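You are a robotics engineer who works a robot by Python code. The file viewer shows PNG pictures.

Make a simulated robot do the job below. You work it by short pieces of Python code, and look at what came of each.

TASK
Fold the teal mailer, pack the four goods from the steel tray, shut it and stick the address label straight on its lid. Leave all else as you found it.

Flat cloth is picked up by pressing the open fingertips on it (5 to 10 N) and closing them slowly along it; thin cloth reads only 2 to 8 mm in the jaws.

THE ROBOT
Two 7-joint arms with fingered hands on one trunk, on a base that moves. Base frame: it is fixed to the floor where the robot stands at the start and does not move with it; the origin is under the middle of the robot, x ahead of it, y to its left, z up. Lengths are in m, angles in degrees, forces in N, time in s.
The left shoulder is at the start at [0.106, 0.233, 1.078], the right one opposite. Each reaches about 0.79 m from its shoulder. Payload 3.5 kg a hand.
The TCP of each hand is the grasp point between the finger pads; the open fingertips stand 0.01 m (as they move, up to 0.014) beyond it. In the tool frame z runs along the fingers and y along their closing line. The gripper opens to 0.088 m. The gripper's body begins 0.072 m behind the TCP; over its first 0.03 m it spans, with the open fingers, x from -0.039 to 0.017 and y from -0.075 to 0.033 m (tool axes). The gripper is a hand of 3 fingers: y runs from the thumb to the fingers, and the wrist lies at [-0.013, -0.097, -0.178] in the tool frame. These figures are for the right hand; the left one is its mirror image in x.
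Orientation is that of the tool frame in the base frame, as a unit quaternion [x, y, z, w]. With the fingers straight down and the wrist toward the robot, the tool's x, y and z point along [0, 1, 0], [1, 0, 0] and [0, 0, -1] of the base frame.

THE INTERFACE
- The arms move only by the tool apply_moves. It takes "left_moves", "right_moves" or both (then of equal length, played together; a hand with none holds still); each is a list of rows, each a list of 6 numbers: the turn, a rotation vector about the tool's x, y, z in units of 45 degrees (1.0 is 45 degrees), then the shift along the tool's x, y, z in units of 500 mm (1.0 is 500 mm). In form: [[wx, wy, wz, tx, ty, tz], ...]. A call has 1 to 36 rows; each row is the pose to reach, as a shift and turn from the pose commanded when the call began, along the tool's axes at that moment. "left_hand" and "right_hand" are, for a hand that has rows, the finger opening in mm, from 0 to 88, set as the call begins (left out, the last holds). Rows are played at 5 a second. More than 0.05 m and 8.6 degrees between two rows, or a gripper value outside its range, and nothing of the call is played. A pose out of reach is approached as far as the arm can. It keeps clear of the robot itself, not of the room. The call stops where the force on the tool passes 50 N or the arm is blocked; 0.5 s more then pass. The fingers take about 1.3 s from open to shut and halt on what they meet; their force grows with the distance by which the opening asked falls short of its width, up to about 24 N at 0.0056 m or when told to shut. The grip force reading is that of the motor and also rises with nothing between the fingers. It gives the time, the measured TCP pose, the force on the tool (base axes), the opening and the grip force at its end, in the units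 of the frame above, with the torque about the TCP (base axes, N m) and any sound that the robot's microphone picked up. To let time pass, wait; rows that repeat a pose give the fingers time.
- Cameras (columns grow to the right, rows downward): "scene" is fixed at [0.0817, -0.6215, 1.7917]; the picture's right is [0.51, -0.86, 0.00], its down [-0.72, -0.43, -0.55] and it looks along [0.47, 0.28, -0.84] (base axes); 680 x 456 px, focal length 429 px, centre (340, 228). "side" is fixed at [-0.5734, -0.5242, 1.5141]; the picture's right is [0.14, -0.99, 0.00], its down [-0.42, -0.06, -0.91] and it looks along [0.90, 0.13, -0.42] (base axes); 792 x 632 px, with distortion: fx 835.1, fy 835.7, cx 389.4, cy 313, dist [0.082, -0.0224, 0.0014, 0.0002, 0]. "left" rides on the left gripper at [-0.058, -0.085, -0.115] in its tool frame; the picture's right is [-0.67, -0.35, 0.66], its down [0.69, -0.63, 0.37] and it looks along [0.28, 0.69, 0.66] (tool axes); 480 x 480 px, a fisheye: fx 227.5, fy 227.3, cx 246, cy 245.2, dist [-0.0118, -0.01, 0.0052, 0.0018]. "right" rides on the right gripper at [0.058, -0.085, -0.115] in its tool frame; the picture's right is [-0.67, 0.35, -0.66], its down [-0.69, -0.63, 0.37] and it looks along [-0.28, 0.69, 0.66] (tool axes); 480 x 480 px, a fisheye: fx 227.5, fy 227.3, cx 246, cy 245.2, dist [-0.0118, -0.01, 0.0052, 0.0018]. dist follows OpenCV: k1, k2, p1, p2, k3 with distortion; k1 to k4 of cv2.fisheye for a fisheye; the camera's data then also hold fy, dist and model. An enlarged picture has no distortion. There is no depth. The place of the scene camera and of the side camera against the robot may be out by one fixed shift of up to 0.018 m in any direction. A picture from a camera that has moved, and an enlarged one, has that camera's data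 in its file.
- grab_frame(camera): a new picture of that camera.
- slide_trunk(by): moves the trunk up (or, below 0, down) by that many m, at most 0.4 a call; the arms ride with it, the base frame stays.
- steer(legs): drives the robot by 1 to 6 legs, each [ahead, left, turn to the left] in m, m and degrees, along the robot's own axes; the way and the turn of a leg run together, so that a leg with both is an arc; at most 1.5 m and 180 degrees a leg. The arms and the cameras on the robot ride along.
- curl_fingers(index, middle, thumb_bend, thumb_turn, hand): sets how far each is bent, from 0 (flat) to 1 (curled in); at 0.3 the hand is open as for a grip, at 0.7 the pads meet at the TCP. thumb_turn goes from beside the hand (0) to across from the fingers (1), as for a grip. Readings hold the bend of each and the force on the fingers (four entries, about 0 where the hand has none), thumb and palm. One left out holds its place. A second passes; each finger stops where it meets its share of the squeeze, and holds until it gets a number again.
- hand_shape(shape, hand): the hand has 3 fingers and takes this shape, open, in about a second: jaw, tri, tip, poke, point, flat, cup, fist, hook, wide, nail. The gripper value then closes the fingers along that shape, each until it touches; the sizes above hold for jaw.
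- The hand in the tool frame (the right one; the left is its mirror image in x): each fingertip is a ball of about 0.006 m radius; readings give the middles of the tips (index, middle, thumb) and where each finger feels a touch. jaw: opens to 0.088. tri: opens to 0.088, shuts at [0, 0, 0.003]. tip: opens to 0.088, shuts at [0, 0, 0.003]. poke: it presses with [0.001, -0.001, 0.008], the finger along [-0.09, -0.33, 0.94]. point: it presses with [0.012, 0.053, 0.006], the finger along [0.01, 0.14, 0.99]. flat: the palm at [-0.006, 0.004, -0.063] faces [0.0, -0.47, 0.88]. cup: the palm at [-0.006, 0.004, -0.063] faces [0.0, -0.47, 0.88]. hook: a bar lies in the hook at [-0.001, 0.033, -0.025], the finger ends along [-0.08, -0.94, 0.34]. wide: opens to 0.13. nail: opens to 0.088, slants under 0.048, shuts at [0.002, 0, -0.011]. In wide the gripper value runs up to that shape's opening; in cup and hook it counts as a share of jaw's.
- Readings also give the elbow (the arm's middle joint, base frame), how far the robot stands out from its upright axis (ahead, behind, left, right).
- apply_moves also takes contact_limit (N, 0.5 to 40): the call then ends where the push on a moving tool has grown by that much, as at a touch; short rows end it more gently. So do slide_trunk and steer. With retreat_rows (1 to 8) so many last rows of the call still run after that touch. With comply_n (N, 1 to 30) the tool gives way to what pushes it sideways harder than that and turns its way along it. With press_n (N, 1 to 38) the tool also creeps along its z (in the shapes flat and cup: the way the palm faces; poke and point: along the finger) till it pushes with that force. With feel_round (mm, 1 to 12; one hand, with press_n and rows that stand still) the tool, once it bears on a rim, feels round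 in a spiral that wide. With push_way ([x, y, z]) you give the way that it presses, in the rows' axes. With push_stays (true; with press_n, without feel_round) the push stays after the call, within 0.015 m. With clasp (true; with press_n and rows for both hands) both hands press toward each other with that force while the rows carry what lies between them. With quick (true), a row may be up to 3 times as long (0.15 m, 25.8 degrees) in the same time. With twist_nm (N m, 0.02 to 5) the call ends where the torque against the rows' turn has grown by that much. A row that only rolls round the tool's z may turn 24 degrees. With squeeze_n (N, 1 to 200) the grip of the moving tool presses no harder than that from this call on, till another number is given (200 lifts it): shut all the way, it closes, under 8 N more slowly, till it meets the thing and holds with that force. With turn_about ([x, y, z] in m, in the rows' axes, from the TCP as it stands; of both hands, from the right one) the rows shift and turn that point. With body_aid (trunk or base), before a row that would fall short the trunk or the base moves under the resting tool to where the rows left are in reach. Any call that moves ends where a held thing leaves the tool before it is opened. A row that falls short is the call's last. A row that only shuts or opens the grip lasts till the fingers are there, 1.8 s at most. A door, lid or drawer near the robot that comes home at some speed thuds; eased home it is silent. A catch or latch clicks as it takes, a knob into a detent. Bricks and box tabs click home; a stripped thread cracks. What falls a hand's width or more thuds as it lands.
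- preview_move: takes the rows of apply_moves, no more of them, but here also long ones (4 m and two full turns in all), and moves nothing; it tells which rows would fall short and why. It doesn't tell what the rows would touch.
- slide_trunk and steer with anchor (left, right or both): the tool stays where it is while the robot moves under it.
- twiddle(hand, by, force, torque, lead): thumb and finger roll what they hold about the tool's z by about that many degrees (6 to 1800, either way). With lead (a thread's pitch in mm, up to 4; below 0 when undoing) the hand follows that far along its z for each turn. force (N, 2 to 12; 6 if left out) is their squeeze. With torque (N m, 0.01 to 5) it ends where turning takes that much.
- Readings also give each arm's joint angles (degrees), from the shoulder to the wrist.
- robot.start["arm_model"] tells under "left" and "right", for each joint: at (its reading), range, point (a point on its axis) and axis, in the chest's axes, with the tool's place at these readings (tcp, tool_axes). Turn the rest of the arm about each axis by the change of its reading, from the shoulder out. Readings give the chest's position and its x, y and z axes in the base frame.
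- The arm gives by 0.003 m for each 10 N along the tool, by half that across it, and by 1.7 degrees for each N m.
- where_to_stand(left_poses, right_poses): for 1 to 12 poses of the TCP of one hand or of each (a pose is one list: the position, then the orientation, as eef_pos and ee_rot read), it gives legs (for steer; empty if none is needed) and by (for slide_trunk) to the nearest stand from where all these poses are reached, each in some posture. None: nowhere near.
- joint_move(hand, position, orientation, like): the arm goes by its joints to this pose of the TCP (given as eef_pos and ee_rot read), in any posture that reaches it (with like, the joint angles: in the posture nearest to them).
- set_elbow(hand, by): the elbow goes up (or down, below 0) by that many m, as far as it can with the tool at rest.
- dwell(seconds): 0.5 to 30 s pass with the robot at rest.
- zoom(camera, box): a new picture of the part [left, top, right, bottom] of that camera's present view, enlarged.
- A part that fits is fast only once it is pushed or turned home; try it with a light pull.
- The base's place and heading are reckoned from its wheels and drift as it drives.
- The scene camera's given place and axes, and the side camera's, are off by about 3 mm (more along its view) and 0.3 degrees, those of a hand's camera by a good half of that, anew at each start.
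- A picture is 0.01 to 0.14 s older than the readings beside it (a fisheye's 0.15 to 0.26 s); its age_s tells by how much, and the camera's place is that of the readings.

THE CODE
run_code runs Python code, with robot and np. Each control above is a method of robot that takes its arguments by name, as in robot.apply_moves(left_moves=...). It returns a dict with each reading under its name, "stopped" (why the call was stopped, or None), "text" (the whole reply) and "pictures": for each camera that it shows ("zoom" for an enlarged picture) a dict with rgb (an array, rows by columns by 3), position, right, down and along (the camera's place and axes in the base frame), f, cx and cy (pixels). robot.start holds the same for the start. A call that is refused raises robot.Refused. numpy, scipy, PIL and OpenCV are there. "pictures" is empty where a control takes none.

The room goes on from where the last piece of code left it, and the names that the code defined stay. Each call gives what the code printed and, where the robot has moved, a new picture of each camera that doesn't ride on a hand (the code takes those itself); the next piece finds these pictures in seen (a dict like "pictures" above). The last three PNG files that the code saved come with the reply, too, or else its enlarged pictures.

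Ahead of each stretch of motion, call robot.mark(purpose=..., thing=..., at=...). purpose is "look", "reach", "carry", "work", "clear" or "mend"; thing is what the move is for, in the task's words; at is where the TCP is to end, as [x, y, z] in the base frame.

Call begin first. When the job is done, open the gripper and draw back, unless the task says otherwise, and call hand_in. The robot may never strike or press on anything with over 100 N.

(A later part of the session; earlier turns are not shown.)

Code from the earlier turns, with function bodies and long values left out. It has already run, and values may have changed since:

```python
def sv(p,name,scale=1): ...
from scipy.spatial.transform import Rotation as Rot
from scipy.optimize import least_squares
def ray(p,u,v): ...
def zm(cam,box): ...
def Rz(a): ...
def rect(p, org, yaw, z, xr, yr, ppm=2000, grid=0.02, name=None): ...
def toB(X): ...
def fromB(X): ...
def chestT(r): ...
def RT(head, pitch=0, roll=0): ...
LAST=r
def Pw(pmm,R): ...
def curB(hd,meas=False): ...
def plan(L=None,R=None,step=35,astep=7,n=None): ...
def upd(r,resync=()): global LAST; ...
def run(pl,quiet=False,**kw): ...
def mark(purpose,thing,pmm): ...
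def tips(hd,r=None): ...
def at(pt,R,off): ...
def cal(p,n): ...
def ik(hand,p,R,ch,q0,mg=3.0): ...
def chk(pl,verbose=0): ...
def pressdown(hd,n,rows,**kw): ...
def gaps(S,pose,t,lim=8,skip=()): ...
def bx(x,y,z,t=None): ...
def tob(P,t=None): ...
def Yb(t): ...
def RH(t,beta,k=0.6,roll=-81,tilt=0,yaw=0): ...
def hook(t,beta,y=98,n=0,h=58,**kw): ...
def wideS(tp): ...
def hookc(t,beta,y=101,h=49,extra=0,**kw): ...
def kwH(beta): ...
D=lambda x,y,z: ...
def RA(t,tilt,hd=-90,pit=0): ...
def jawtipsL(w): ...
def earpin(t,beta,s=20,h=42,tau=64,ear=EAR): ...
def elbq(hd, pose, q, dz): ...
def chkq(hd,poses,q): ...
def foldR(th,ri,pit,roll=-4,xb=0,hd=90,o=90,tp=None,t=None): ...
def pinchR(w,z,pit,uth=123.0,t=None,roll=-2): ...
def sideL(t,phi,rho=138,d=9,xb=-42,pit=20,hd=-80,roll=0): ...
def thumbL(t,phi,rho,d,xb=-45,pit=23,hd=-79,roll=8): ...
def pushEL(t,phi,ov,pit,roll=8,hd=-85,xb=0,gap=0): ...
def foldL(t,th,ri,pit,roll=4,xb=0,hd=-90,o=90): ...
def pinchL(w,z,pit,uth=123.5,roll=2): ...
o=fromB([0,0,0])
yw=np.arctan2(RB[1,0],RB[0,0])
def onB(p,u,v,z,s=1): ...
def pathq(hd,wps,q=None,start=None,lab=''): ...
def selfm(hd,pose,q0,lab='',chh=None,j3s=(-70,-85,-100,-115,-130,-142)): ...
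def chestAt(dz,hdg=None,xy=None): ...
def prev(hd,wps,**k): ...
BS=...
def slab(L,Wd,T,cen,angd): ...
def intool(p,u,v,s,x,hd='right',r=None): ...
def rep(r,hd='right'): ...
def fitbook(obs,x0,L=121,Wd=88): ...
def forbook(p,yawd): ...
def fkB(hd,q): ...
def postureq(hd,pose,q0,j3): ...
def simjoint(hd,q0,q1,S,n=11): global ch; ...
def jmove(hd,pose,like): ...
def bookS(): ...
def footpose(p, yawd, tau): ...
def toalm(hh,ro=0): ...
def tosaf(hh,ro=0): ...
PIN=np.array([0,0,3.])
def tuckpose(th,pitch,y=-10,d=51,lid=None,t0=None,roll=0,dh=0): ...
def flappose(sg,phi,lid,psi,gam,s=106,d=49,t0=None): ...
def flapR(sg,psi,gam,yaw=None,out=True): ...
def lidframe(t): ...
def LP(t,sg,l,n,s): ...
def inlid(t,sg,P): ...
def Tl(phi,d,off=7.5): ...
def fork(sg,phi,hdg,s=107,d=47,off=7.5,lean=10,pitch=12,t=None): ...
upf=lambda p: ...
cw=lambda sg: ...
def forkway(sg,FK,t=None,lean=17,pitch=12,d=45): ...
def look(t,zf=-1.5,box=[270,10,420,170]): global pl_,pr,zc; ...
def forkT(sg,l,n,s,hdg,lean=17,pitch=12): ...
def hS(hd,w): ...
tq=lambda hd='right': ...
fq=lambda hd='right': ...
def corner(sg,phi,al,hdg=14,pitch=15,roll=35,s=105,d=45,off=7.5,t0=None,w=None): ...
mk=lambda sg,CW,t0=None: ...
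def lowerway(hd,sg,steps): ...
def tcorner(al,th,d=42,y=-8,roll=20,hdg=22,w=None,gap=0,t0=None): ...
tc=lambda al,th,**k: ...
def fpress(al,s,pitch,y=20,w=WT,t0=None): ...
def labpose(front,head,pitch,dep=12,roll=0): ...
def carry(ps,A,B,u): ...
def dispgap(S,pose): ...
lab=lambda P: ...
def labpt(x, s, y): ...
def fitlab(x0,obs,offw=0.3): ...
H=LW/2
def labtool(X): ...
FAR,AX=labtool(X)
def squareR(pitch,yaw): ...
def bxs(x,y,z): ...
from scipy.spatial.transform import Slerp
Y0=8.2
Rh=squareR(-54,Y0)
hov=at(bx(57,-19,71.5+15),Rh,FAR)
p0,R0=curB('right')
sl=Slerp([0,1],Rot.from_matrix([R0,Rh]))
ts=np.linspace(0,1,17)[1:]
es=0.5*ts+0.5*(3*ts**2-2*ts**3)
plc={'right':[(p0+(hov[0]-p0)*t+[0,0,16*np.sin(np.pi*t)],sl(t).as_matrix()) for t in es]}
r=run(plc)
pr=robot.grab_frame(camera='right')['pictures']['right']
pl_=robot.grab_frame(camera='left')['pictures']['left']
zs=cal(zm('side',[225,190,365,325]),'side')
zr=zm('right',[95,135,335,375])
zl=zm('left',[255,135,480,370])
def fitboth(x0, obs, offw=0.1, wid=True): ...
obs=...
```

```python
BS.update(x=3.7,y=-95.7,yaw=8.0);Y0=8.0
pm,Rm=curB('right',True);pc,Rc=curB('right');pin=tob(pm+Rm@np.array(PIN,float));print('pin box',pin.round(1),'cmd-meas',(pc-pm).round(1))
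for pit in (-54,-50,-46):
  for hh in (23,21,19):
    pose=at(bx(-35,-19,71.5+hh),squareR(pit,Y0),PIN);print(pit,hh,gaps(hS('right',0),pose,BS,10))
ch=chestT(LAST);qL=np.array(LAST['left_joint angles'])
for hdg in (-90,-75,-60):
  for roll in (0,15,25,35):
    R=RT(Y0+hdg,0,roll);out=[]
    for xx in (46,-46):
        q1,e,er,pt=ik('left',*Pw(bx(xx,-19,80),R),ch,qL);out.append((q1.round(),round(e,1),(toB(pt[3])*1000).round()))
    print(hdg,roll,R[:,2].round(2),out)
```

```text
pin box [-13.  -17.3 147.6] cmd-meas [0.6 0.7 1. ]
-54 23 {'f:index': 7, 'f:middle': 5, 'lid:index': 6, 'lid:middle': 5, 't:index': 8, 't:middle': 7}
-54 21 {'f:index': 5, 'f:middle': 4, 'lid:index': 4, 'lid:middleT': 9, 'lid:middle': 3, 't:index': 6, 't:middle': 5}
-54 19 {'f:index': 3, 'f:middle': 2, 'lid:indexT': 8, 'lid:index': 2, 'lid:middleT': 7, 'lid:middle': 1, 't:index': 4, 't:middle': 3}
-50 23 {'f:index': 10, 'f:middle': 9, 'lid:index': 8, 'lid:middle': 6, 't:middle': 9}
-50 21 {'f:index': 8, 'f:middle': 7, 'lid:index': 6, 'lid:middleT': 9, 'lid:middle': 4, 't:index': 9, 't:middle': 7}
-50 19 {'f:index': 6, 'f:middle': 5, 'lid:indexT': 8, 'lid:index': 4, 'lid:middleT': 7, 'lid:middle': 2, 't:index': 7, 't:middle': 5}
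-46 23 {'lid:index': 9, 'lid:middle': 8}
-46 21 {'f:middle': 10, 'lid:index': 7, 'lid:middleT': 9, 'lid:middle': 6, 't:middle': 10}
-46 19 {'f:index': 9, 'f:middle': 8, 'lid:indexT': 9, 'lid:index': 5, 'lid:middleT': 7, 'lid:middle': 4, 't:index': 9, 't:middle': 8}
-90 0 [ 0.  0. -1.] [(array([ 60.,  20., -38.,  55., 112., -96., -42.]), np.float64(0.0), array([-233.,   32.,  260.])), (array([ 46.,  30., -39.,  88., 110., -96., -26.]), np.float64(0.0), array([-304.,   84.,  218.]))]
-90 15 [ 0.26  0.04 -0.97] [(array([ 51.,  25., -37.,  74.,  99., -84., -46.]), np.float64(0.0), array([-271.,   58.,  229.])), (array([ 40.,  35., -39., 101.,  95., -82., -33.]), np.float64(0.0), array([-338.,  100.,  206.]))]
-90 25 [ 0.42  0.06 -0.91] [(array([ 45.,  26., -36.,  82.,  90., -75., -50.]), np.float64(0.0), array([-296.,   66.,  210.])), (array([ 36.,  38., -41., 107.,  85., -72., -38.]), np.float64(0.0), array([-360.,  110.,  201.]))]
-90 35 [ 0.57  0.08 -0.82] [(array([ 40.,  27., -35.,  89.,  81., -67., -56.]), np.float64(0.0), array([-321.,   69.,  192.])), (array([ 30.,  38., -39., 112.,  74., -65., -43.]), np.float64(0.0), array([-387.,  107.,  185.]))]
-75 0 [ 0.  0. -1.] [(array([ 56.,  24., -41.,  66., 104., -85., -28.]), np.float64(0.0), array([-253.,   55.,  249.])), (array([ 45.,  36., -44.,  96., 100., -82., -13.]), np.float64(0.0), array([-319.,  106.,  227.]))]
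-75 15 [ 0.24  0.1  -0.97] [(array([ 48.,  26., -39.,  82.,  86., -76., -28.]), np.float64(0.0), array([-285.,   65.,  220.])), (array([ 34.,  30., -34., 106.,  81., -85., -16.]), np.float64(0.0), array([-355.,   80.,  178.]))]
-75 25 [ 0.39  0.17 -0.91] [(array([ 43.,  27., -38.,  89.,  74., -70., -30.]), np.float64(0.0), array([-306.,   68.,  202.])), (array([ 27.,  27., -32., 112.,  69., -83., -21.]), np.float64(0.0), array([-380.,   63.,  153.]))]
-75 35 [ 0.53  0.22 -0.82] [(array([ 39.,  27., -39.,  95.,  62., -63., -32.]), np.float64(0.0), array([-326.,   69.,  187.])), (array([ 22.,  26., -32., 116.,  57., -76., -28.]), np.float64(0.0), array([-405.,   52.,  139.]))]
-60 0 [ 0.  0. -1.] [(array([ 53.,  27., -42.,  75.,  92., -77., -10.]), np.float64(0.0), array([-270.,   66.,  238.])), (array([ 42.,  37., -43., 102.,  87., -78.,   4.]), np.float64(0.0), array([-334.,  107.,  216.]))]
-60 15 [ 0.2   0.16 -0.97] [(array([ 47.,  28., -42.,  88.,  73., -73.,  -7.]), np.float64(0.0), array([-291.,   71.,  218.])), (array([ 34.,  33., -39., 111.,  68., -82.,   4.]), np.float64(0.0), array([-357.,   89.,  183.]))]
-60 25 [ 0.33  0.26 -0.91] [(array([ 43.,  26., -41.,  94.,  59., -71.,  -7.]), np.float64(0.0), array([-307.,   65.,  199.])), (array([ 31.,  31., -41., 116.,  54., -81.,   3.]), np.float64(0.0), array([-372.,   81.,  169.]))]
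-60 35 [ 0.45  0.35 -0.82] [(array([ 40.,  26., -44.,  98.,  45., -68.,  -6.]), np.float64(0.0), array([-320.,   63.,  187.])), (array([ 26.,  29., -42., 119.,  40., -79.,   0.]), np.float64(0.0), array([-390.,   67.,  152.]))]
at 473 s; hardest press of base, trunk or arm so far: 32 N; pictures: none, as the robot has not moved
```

```python
pc,Rc=curB('right');pinc=pc+Rc@np.array(PIN,float)
Ry=lambda a:Rot.from_rotvec(Rz(np.radians(Y0))@[0,np.radians(a),0]).as_matrix()
wp=[((-14.4,-19.3,133.4),0),((-21,-19.3,126),0.3),((-26.5,-19.3,118),0.8),((-31.3,-19.3,107),1.6),((-34.8,-19.3,94),2.5)]
way=[at(pinc+Rz(np.radians(Y0))@(np.array(p)-pin),Ry(a)@Rz(np.radians(-0.3))@Rc,PIN) for p,a in wp]
RL=RT(Y0-90,0,0);pl0,Rl0=curB('left');print(tob(pl0))
wl=[(bx(62,-2,150),RL),(bx(47,-17,116),RL),(bx(44,-19,96),RL)]
pl=plan(L=wl,R=way,n=14);assert chk(pl)
SL=hS('left',44);SR=hS('right',0)
def hh_gap(a,b,SA,SB):
    A=np.array([a[0]+a[1]@s[0] for s in SA]);B_=np.array([b[0]+b[1]@s[0] for s in SB])
    d=np.linalg.norm(A[:,None]-B_[None],axis=2)-np.array([s[1] for s in SA])[:,None]-np.array([s[1] for s in SB])[None]
    i,j=np.unravel_index(d.argmin(),d.shape);return round(d.min()),SA[i][2],SB[j][2]
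print([hh_gap(a,b,SL,SR) for a,b in zip(pl['left'],pl['right'])][::2]);print(gaps(SR,pl['right'][-1],BS,10))
mark('carry','address label',way[-1][0])
r=run(pl,contact_limit=3,left_hand=44);rep(r);rep(r,'left')
zr=zm('right',[95,135,335,375]);sv(zr,'a.png',2)
pl_=robot.grab_frame(camera='left')['pictures']['left'];sv(pl_,'b.png',2)
zs=cal(zm('side',[225,190,365,325]),'side');sv(zs,'c.png',1.4)
```

```text
[ 91.7997  37.1317 181.1   ]
left n 14 err 0.0 margin 42 (4, 0) maxstep 2 end q [ 60.  21. -38.  58. 113. -98. -39.] elb [-234.   38.  264.] {}
right n 14 err 0.0 margin 32 (2, 13) maxstep 1 end q [ 86.   9. -87.  80. 100. -98. -49.] elb [ -55. -377.  358.] {}
[(87, 'indexT', 'thumbT'), (77, 'indexT', 'thumbT'), (71, 'indexT', 'thumbT'), (67, 'indexT', 'thumbT'), (60, 'cam', 'flange'), (52, 'cam', 'flange'), (48, 'cam', 'flange')]
{'f:index': 9, 'f:middle': 8, 'lid:index': 8, 'lid:middle': 6, 't:middle': 9}
t 477.9 stopped: None
  left B mm [  49.7 -106.7   96.5] F [ 0.4  0.1 -0.8] w 43.4 g 0.1 elb [-239.   34.  260.] q [  59.   21.  -36.   60.  112. -100.  -37.]
  right B mm [ -29.1 -120.3   96.4] F [-1.4 -1.2  0. ] w 0.0 g 10.3 elb [ -57. -377.  362.] q [ 87.   9. -87.  80. 100. -98. -48.]
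   left joints allow a turn about the tool's z of: [30.0, -40.0] | right joints allow a turn about the tool's z of: [170.0, -30.0] | hardest press of base, trunk or arm so far: 32 N | stops so far: 1
t 477.9 None tips [[3.6, 3.8, 2.9], [-9.6, 2.6, 2.9], [0.2, -5.3, 1.6]] touch [[3.8, -0.4, 2.0], [-8.4, -0.3, 3.4], [-0.5, -1.0, 1.6]] [5.0, 3.7, 0.0, 0.1, 8.5, 0.1] F [-1.4 -1.2  0. ]
t 477.9 None tips [[-4.5, 27.8, 2.7], [9.4, 26.9, 2.6], [0.4, -28.0, 2.6]] touch None [0.0, 0.1, 0.0, 0.0, 0.0, 0.0] F [ 0.4  0.1 -0.8]
at 478 s; hardest press of base, trunk or arm so far: 32 N; pictures: scene, side, a.png, b.png, c.png
```

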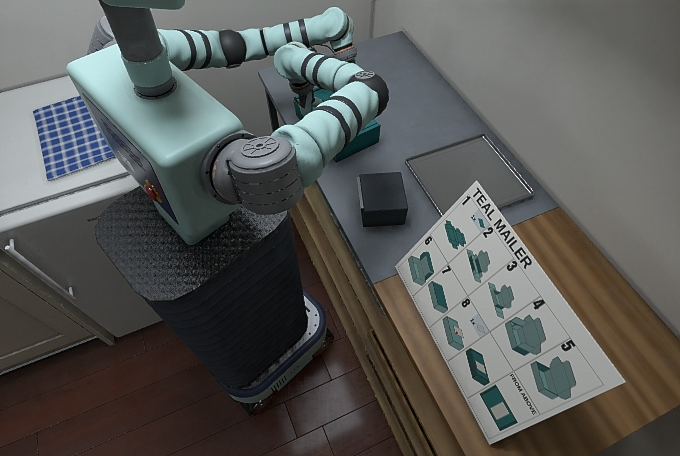

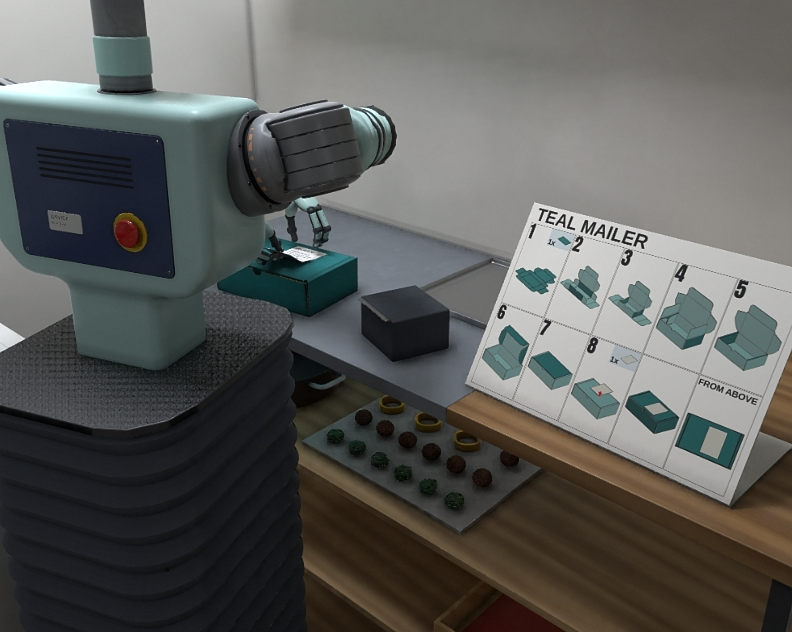

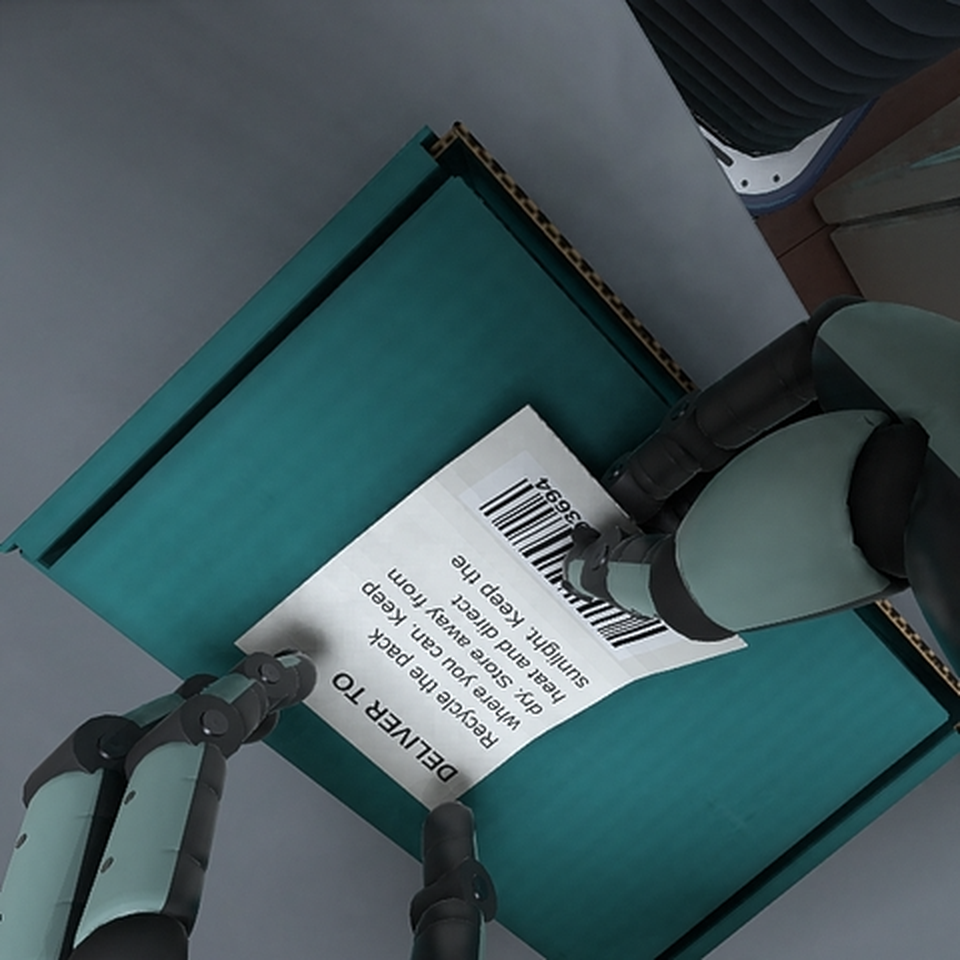

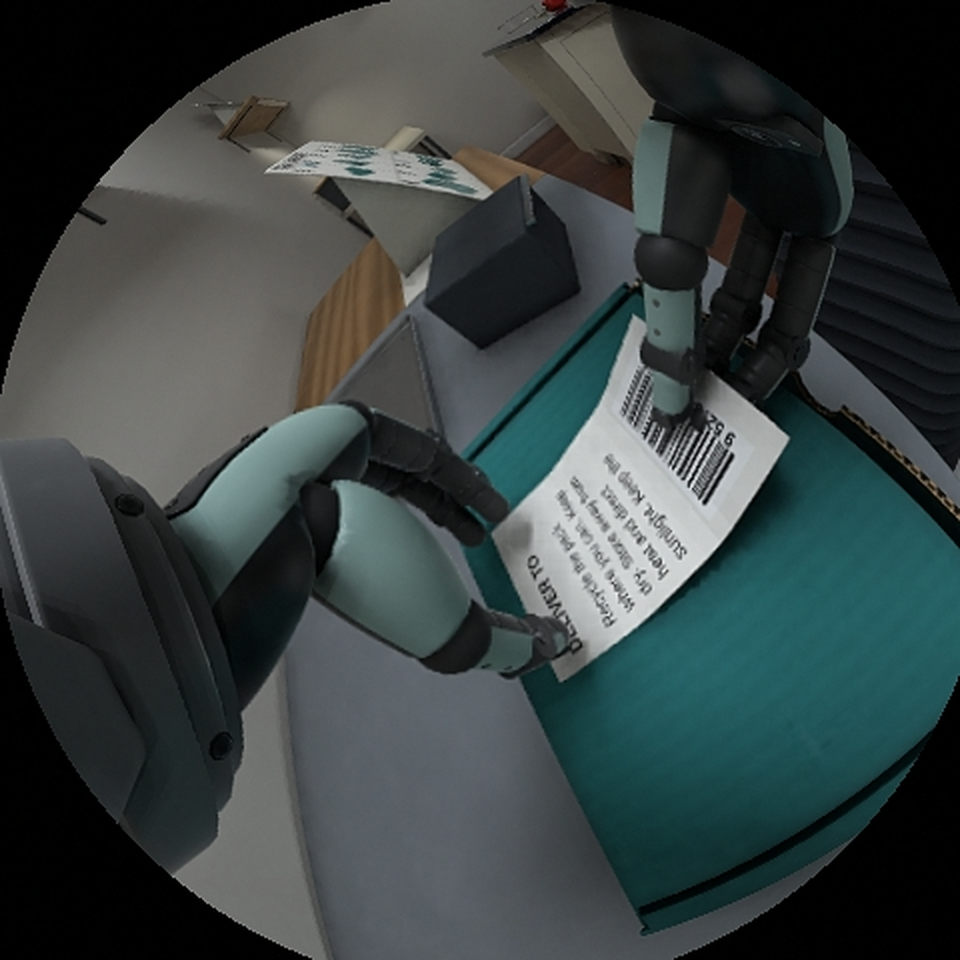

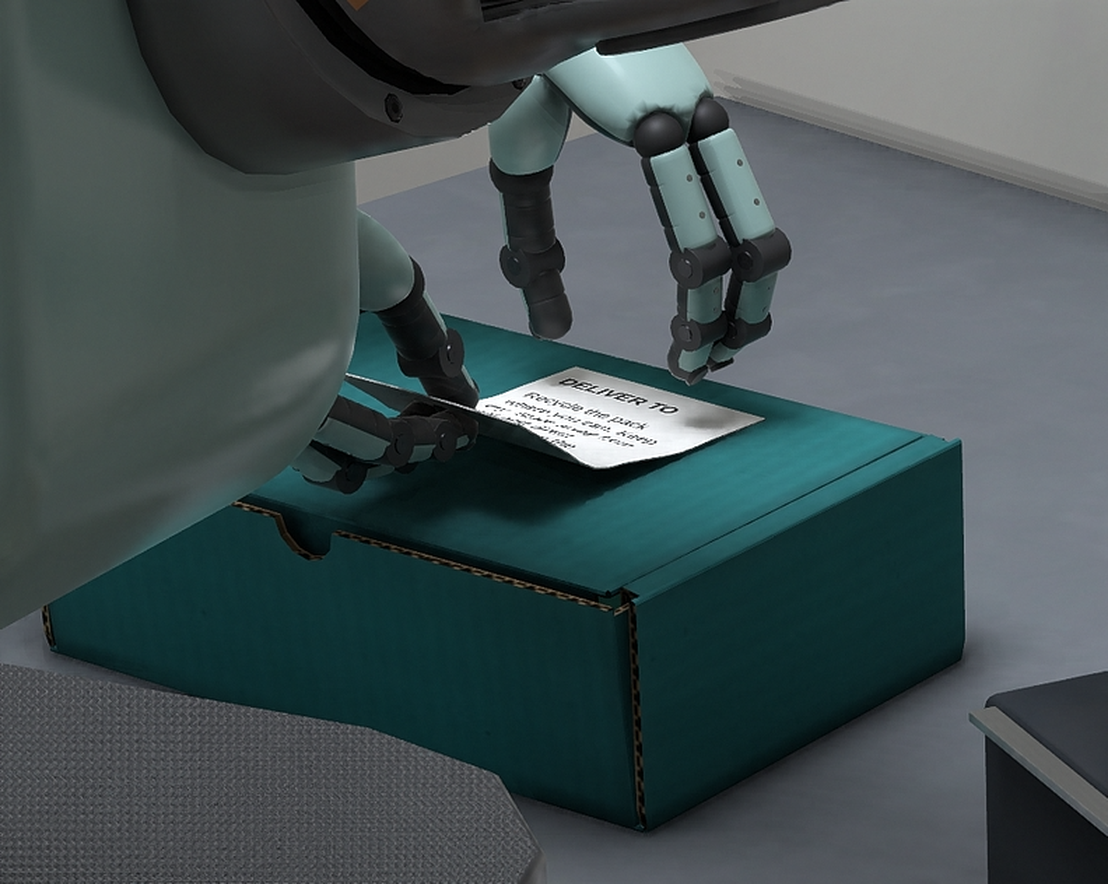

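```python
def hdg2(a,b): d=np.array(b)-np.array(a);return float(np.degrees(np.arctan2(d[1],d[0])).round(1)),float(np.linalg.norm(d).round(1))
a=onB(zs,765,418,72,1.4);b=onB(zs,567,367,72,1.4);c=onB(zs,924,435,71.5,1.4);d=onB(zs,387,301,71.5,1.4)
print('side: label far edge',hdg2(a,b),'lid back edge',hdg2(c,d),tob(a).round(1),tob(b).round(1),tob(c).round(1),tob(d).round(1))
zr2=zm('right',[70,130,370,430])
org=fromB(np.array([BS['x'],BS['y'],0])/1000)
rect(zr2,org,yw+np.radians(Y0),o[2]+.072,(-.09,.09),(-.125,.125),4400,0.02,'a.png')
rect(pl_,org,yw+np.radians(Y0),o[2]+.072,(-.09,.09),(-.125,.125),4400,0.02,'b.png')
print(np.round([tob(t) for t in tips('left')],1),np.round([tob(t) for t in tips('right')],1))
```

```text
side: label far edge (97.7, 78.0) lid back edge (98.2, 213.0) [ 64.8 -54.1  72. ] [65.2 23.9 72. ] [  81.3 -101.4   71.5] [ 80.4 111.6  71.5]
[[ 39.6 -45.1  93.7]
 [ 53.5 -44.1  93.9]
 [ 44.3  10.7  94. ]] [[-35.9 -23.7  91.9]
 [-35.4 -10.4  91.9]
 [-31.3 -19.7  99.6]]
at 478 s; hardest press of base, trunk or arm so far: 32 N; pictures: a.png, b.png
```

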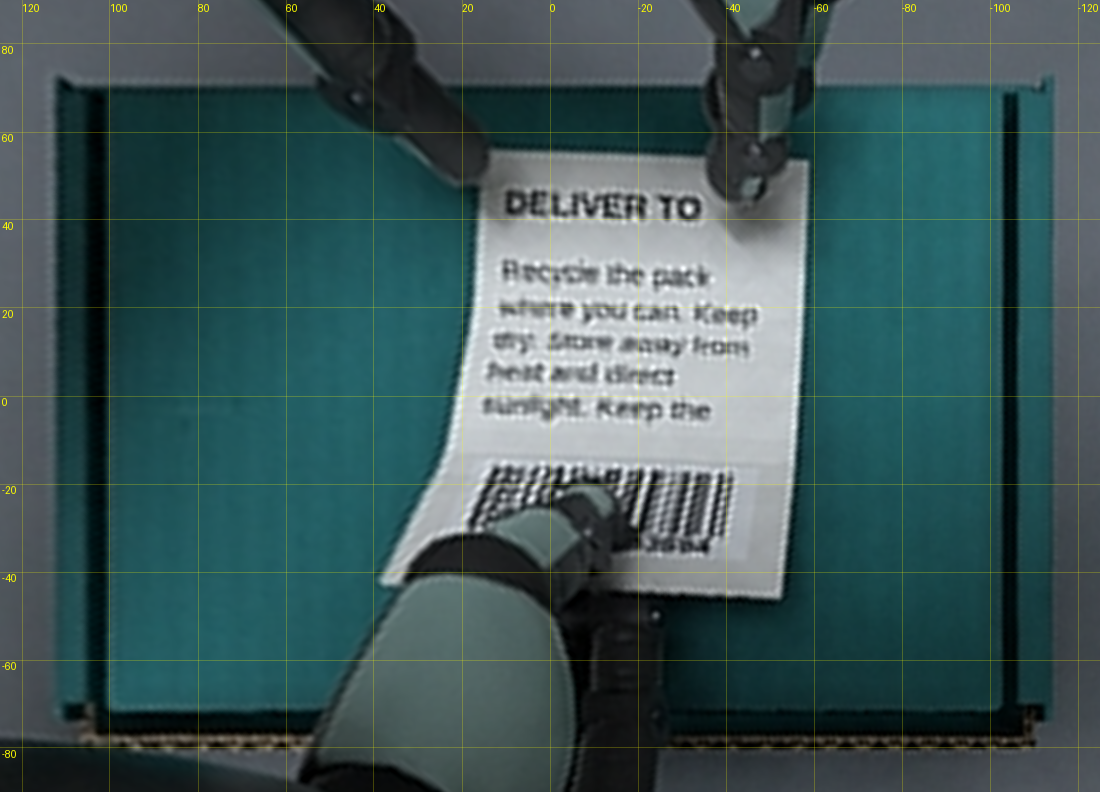

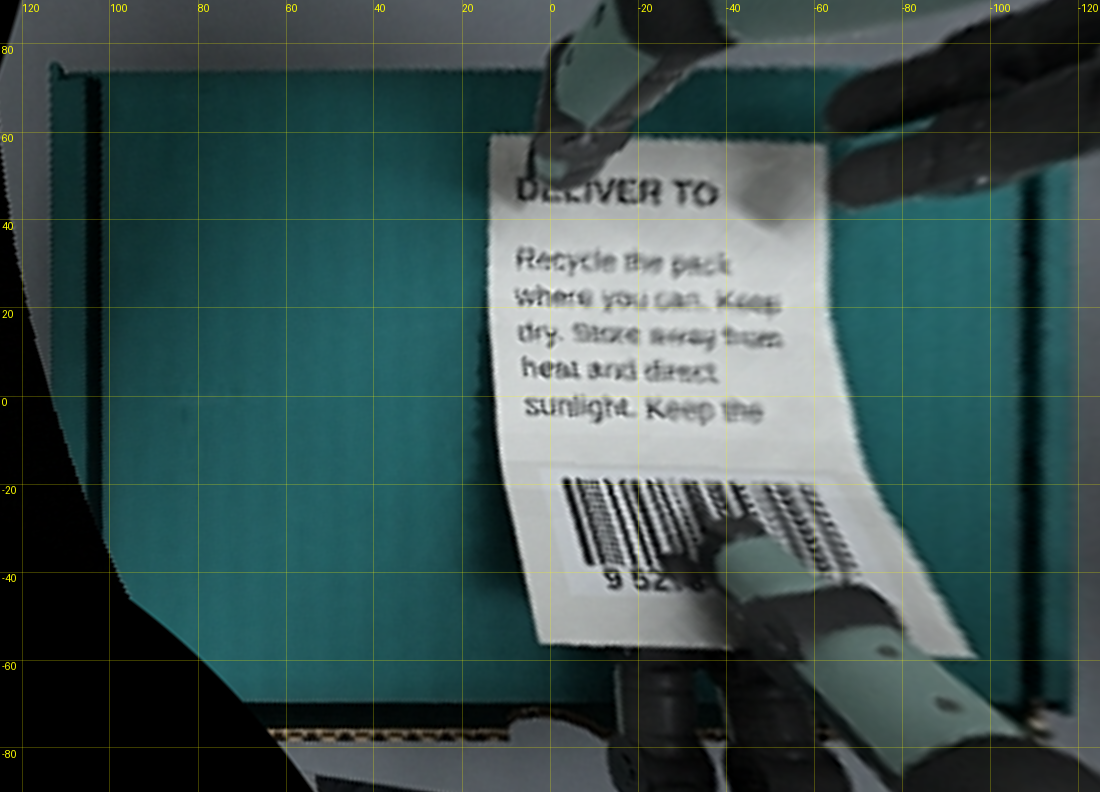

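```python
pc,Rc=curB('right');pinc=pc+Rc@np.array(PIN,float)
way=[at(pinc+Rz(np.radians(Y0))@[0.5,-0.5,0],Rz(np.radians(1.7))@Rc,PIN)]
wl=[(bx(41.5,-19,85.5),RL)]
pl=plan(L=wl,R=way,n=4)
mark('work','address label',wl[0][0])
r=run(pl,contact_limit=3);rep(r);rep(r,'left')
zr2=zm('right',[70,130,370,430]);pl_=robot.grab_frame(camera='left')['pictures']['left']
rect(zr2,org,yw+np.radians(Y0),o[2]+.072,(-.09,.09),(-.125,.125),4400,0.02,'a.png')
rect(pl_,org,yw+np.radians(Y0),o[2]+.072,(-.09,.09),(-.125,.125),4400,0.02,'b.png')
zs=cal(zm('side',[225,190,365,325]),'side');sv(zs,'c.png',1.4)
```

```text
t 479.2 stopped: None
  left B mm [  47.3 -108.    86.5] F [-0.9  0.2  0.6] w 43.4 g 0.2 elb [-243.   35.  254.] q [ 58.  21. -36.  60. 111. -99. -38.]
  right B mm [ -30.7 -119.8   97.3] F [-0.2 -0.2 -0.7] w 0.0 g 10.5 elb [ -55. -380.  358.] q [ 87.  10. -87.  81. 100. -98. -49.]
   left joints allow a turn about the tool's z of: [30.0, -60.0] | right joints allow a turn about the tool's z of: [170.0, -40.0] | hardest press of base, trunk or arm so far: 32 N | stops so far: 1
t 479.2 None tips [[3.6, 3.8, 2.9], [-9.6, 2.6, 2.9], [-0.9, -4.6, 1.3]] touch [[3.6, 0.5, 1.6], [-9.1, -1.4, 3.5], [-0.7, -0.7, 2.9]] [5.2, 3.2, 0.0, 0.0, 8.6, 0.1] F [-0.2 -0.2 -0.7]
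t 479.2 None tips [[-4.5, 27.8, 2.7], [9.4, 26.9, 2.6], [0.4, -28.0, 2.6]] touch None [0.0, 0.0, 0.0, 0.0, 0.0, 0.1] F [-0.9  0.2  0.6]
at 479 s; hardest press of base, trunk or arm so far: 32 N; pictures: scene, side, a.png, b.png, c.png
```

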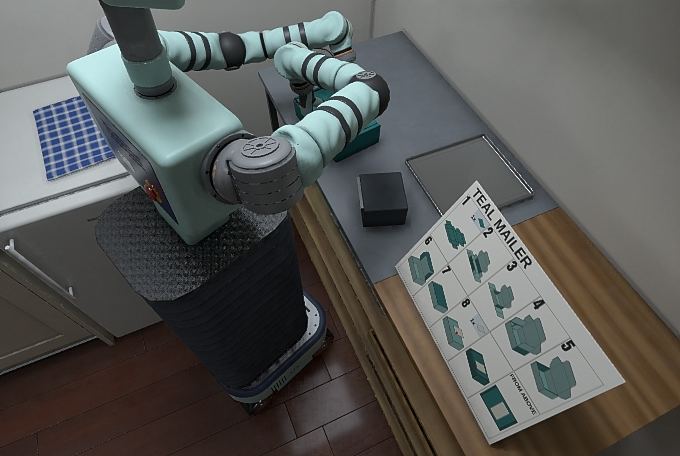

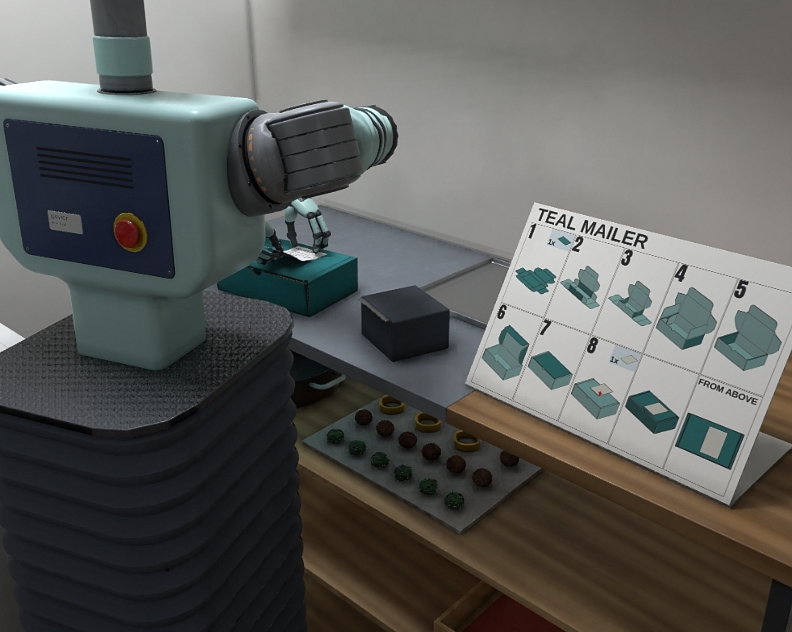

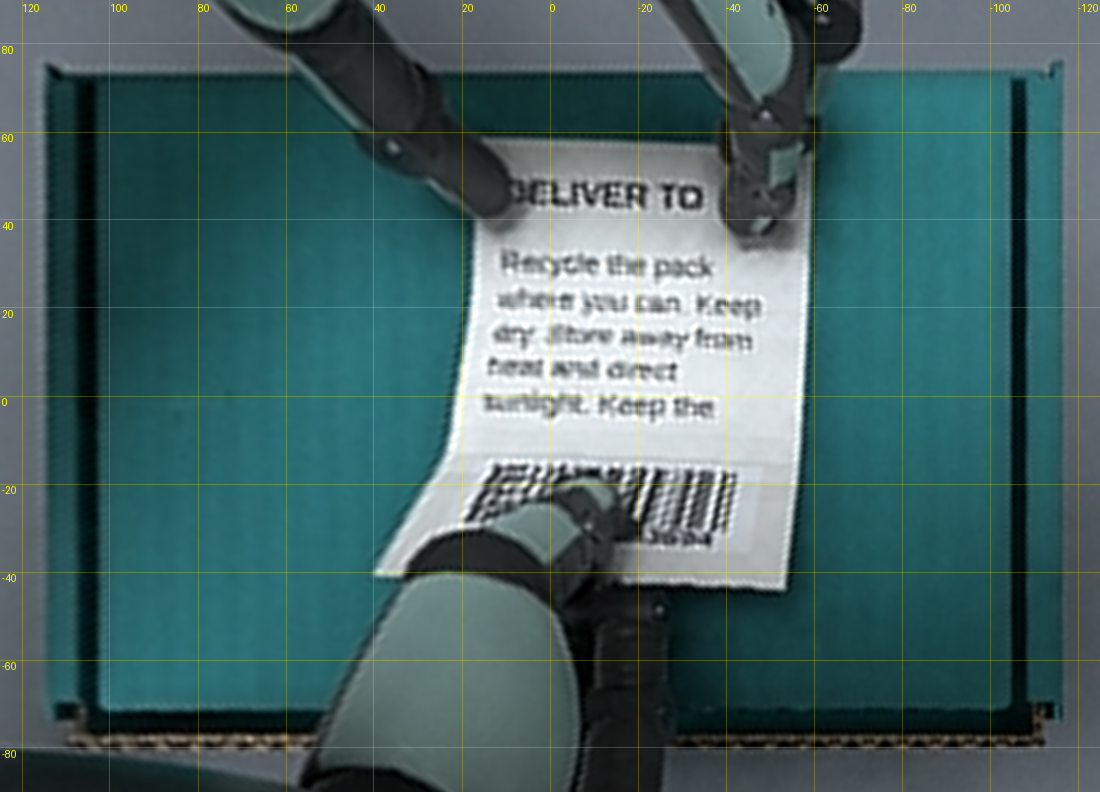

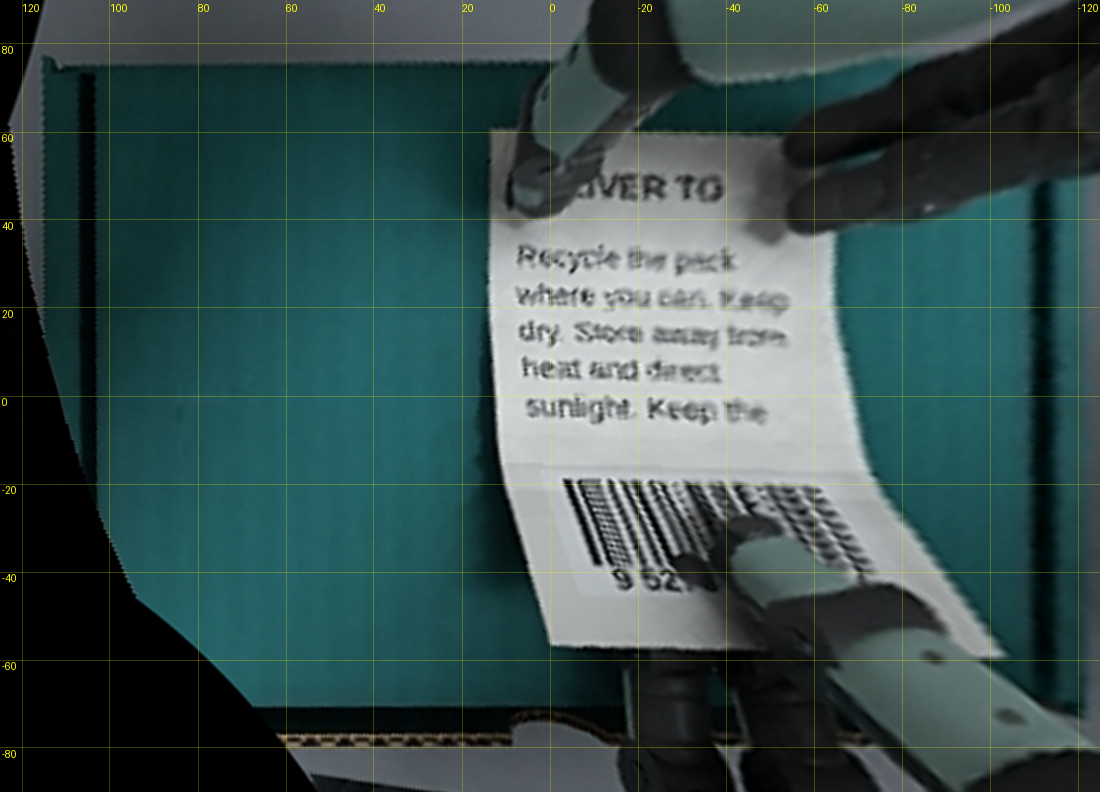

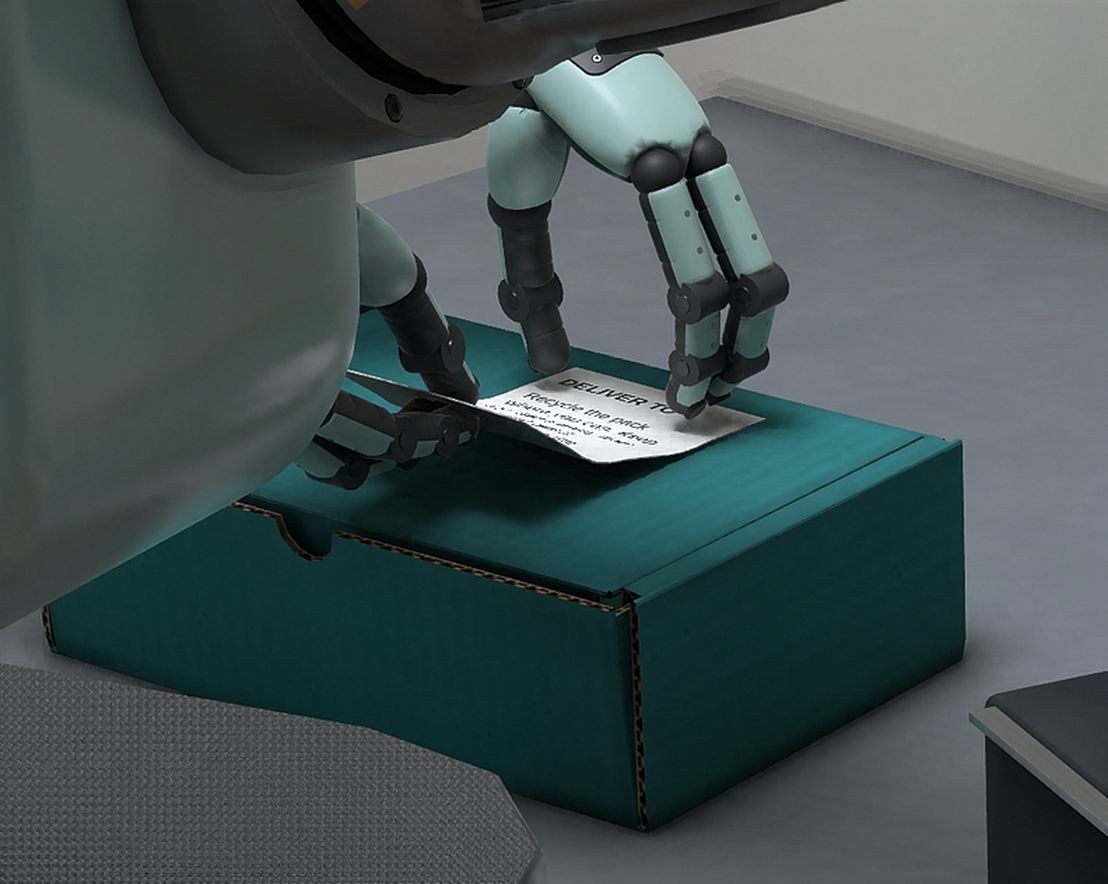

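```python
p,R=curB('left')
mark('work','address label',bx(41.5,-19,80.5))
r=pressdown('left',8,[(p+[0,0,-2],R),(p+[0,0,-4],R)]+[(p+[0,0,-4.5],R)]*4);rep(r,'left');rep(r)
print(np.round([tob(t) for t in tips('left')],1))
print([k for k in r if k.startswith('right')]);print({k:r[k] for k in r if 'bend' in k or 'curl' in k})
zs=cal(zm('side',[225,190,365,325]),'side');sv(zs,'c.png',1.4)
```

```text
t 480.9 stopped: None
  left B mm [  47.8 -108.2   81.1] F [-0.4  1.1  6.4] w 43.9 g 0.1 elb [-240.   35.  254.] q [ 58.  20. -36.  59. 111. -98. -39.]
   left joints allow a turn about the tool's z of: [30.0, -60.0] | hardest press of base, trunk or arm so far: 32 N | stops so far: 1
t 480.9 None tips [[-5.6, 26.9, 2.3], [8.6, 27.6, 3.0], [0.1, -29.0, 2.3]] touch [[-8.8, 29.9, 9.6], None, [-2.7, -32.5, 9.6]] [4.9, 0.0, 0.0, 0.1, 1.4, 0.1] F [-0.4  1.1  6.4]
t 480.9 None tips [[3.6, 3.8, 2.9], [-9.6, 2.6, 2.9], [-0.9, -4.6, 1.3]] touch [[4.3, 0.6, 2.4], [-9.3, -0.5, 2.9], [-0.8, -0.5, 3.4]] [5.1, 3.1, 0.0, 0.1, 8.3, 0.0] F [-0.8 -1.   0.4]
[[ 36.5 -45.5  78.8]
 [ 50.7 -46.1  78.2]
 [ 42.   10.5  78.8]]
['right_eef_pos', 'right_ee_rot', 'right_force', 'right_mean force', 'right_ft_torque', 'right_gripper_width', 'right_grip_force', 'right_shape', 'right_bend', 'right_finger forces', 'right_fingertips', 'right_touch', 'right_joint angles', 'right_elbow']
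{'left_bend': [0.51, 0.5, 0.5, 1.0], 'right_bend': [0.71, 0.71, 0.7, 1.0]}
at 481 s; hardest press of base, trunk or arm so far: 32 N; pictures: scene, side, c.png
```

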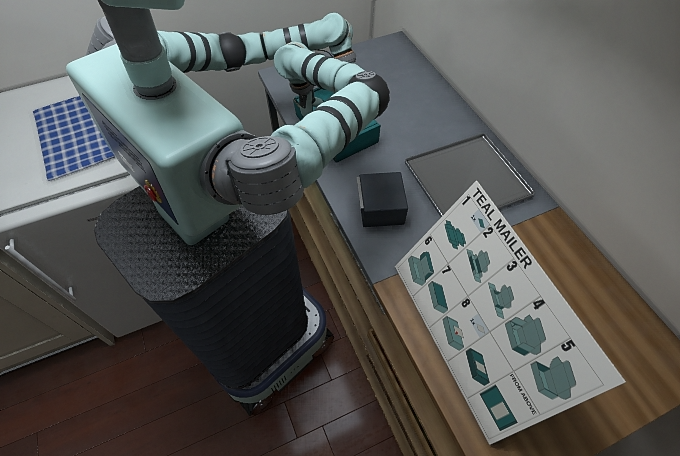

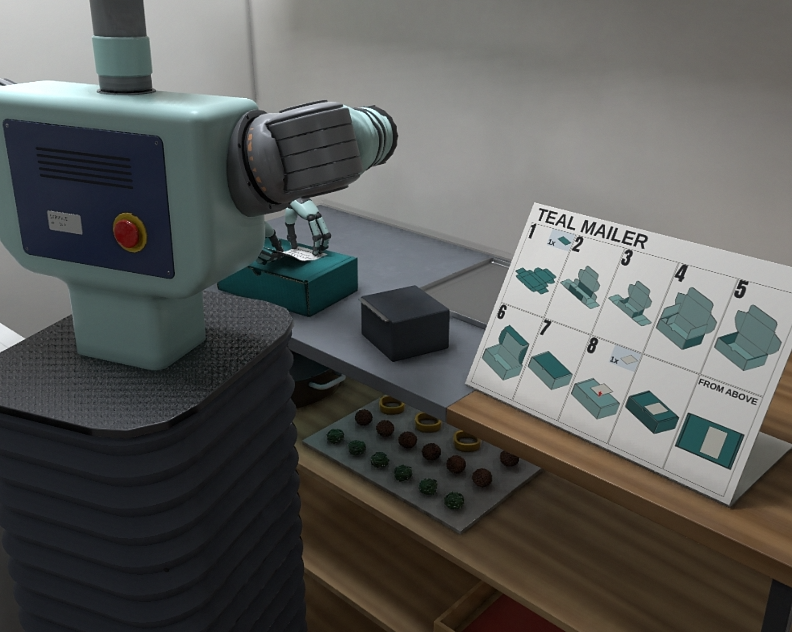

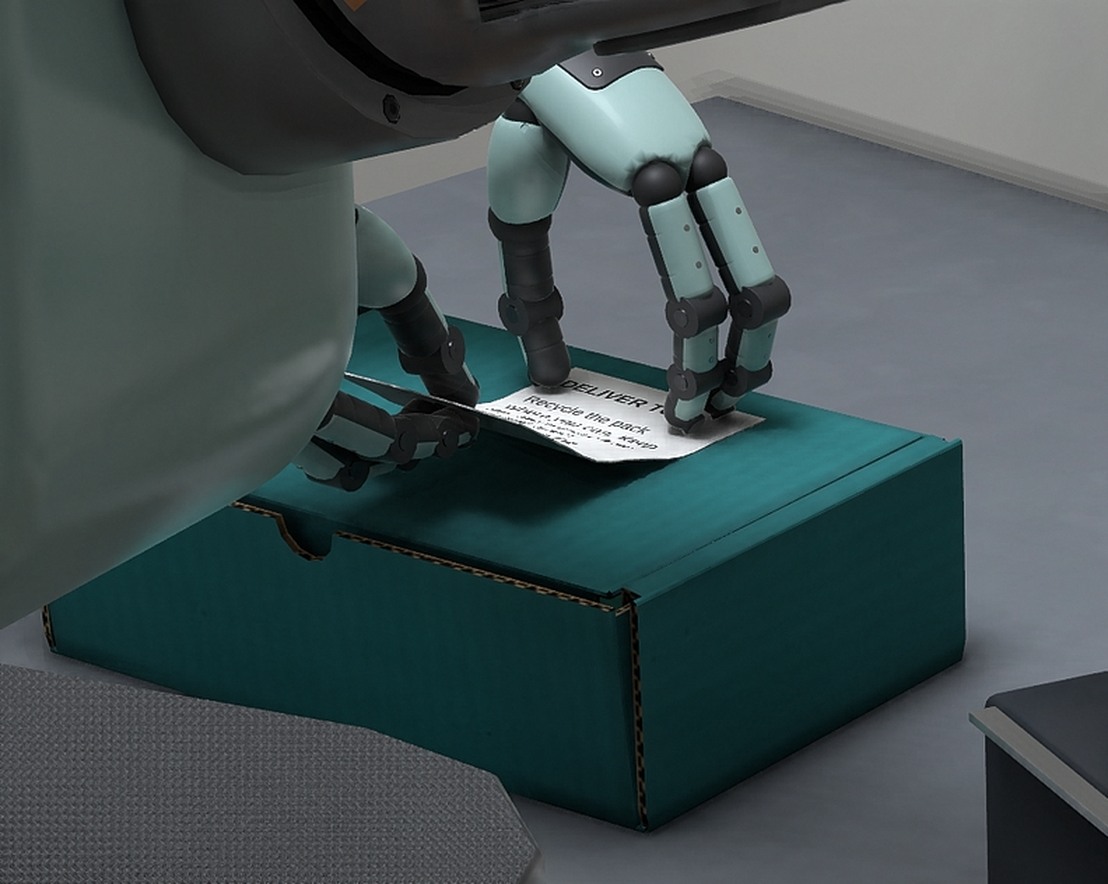

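```python
pc,Rc=curB('right');u=Rz(np.radians(Y0))@[1,0,0];v=Rz(np.radians(Y0))@[0,1,0]
pl=plan(R=[(pc-u*20+[0,0,-1],Rc),(pc-u*42+[0,0,-1],Rc)],step=7);assert chk(pl)
mark('clear','address label',pl['right'][-1][0])
r=robot.curl_fingers(thumb_bend=0.45,hand='right');upd(r);rep(r);print(r['right_bend'],gaps(hS('right',0),pl['right'][-1],BS,10))
sv(zm('side',[245,225,325,290]),'a.png')
tp=np.array(r['right_fingertips'])*1000
if tp[2,1]<-20 and abs(tp[0,1])<8:
    r=run(pl,contact_limit=3);rep(r);rep(r,'left')
zs=cal(zm('side',[225,190,365,325]),'side');sv(zs,'c.png',1.4)
pl_=robot.grab_frame(camera='left')['pictures']['left'];sv(pl_,'b.png',2)
```

```text
right n 7 err 0.0 margin 32 (2, 6) maxstep 1 end q [ 87.   9. -89.  87. 100. -99. -42.] elb [ -59. -374.  362.] {}
t 482.2 None tips [[4.0, 3.7, 2.2], [-9.6, 2.6, 2.9], [-4.0, -32.8, 3.8]] touch [[3.7, -0.6, 1.9], None, None] [0.8, 0.1, 0.1, 0.0, 0.1, 0.1] F [ 0.5 -0.5  0.5]
[0.71, 0.71, 0.46, 1.0] {'f:middle': 9}
t 483.2 stopped: stopped in row 2 (right hand): the force on the tool changed by as much as was asked; the commanded pose now lies on the row's line, as far along as the tool got
  right B mm [ -31.7 -119.2   96.2] F [-0.6  0.5 -0.2] w 22.6 g 0.4 elb [ -53. -378.  361.] q [ 86.  10. -87.  81. 100. -98. -49.]
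   right joints allow a turn about the tool's z of: [170.0, -40.0] | hardest press of base, trunk or arm so far: 32 N | stops so far: 1 | stopped in row 2 (right hand): the force on the tool changed by as much as was asked; the commanded pose now lies on the row's line, as far along as the tool got
t 483.2 stopped in row 2 (right hand): the force on the tool changed by as much as was asked; the commanded pose now lies on the row's line, as far along as the tool got tips [[4.0, 3.7, 2.2], [-9.6, 2.6, 2.9], [-3.8, -32.5, 2.4]] touch [[4.8, -0.7, 1.2], None, None] [0.8, 0.2, 0.0, 0.0, 0.0, 0.0] F [-0.6  0.5 -0.2]
t 483.2 stopped in row 2 (right hand): the force on the tool changed by as much as was asked; the commanded pose now lies on the row's line, as far along as the tool got tips [[-5.5, 29.5, 2.7], [8.4, 27.7, 3.2], [-0.2, -29.2, 2.1]] touch [[-7.8, 30.7, 10.1], [8.1, 26.6, 9.7], [-3.3, -31.7, 10.1]] [1.8, 4.1, 0.0, 0.0, 0.8, 0.0] F [-0.1 -0.4  7.3]
at 483 s; hardest press of base, trunk or arm so far: 32 N; pictures: scene, side, a.png, c.png, b.png
```

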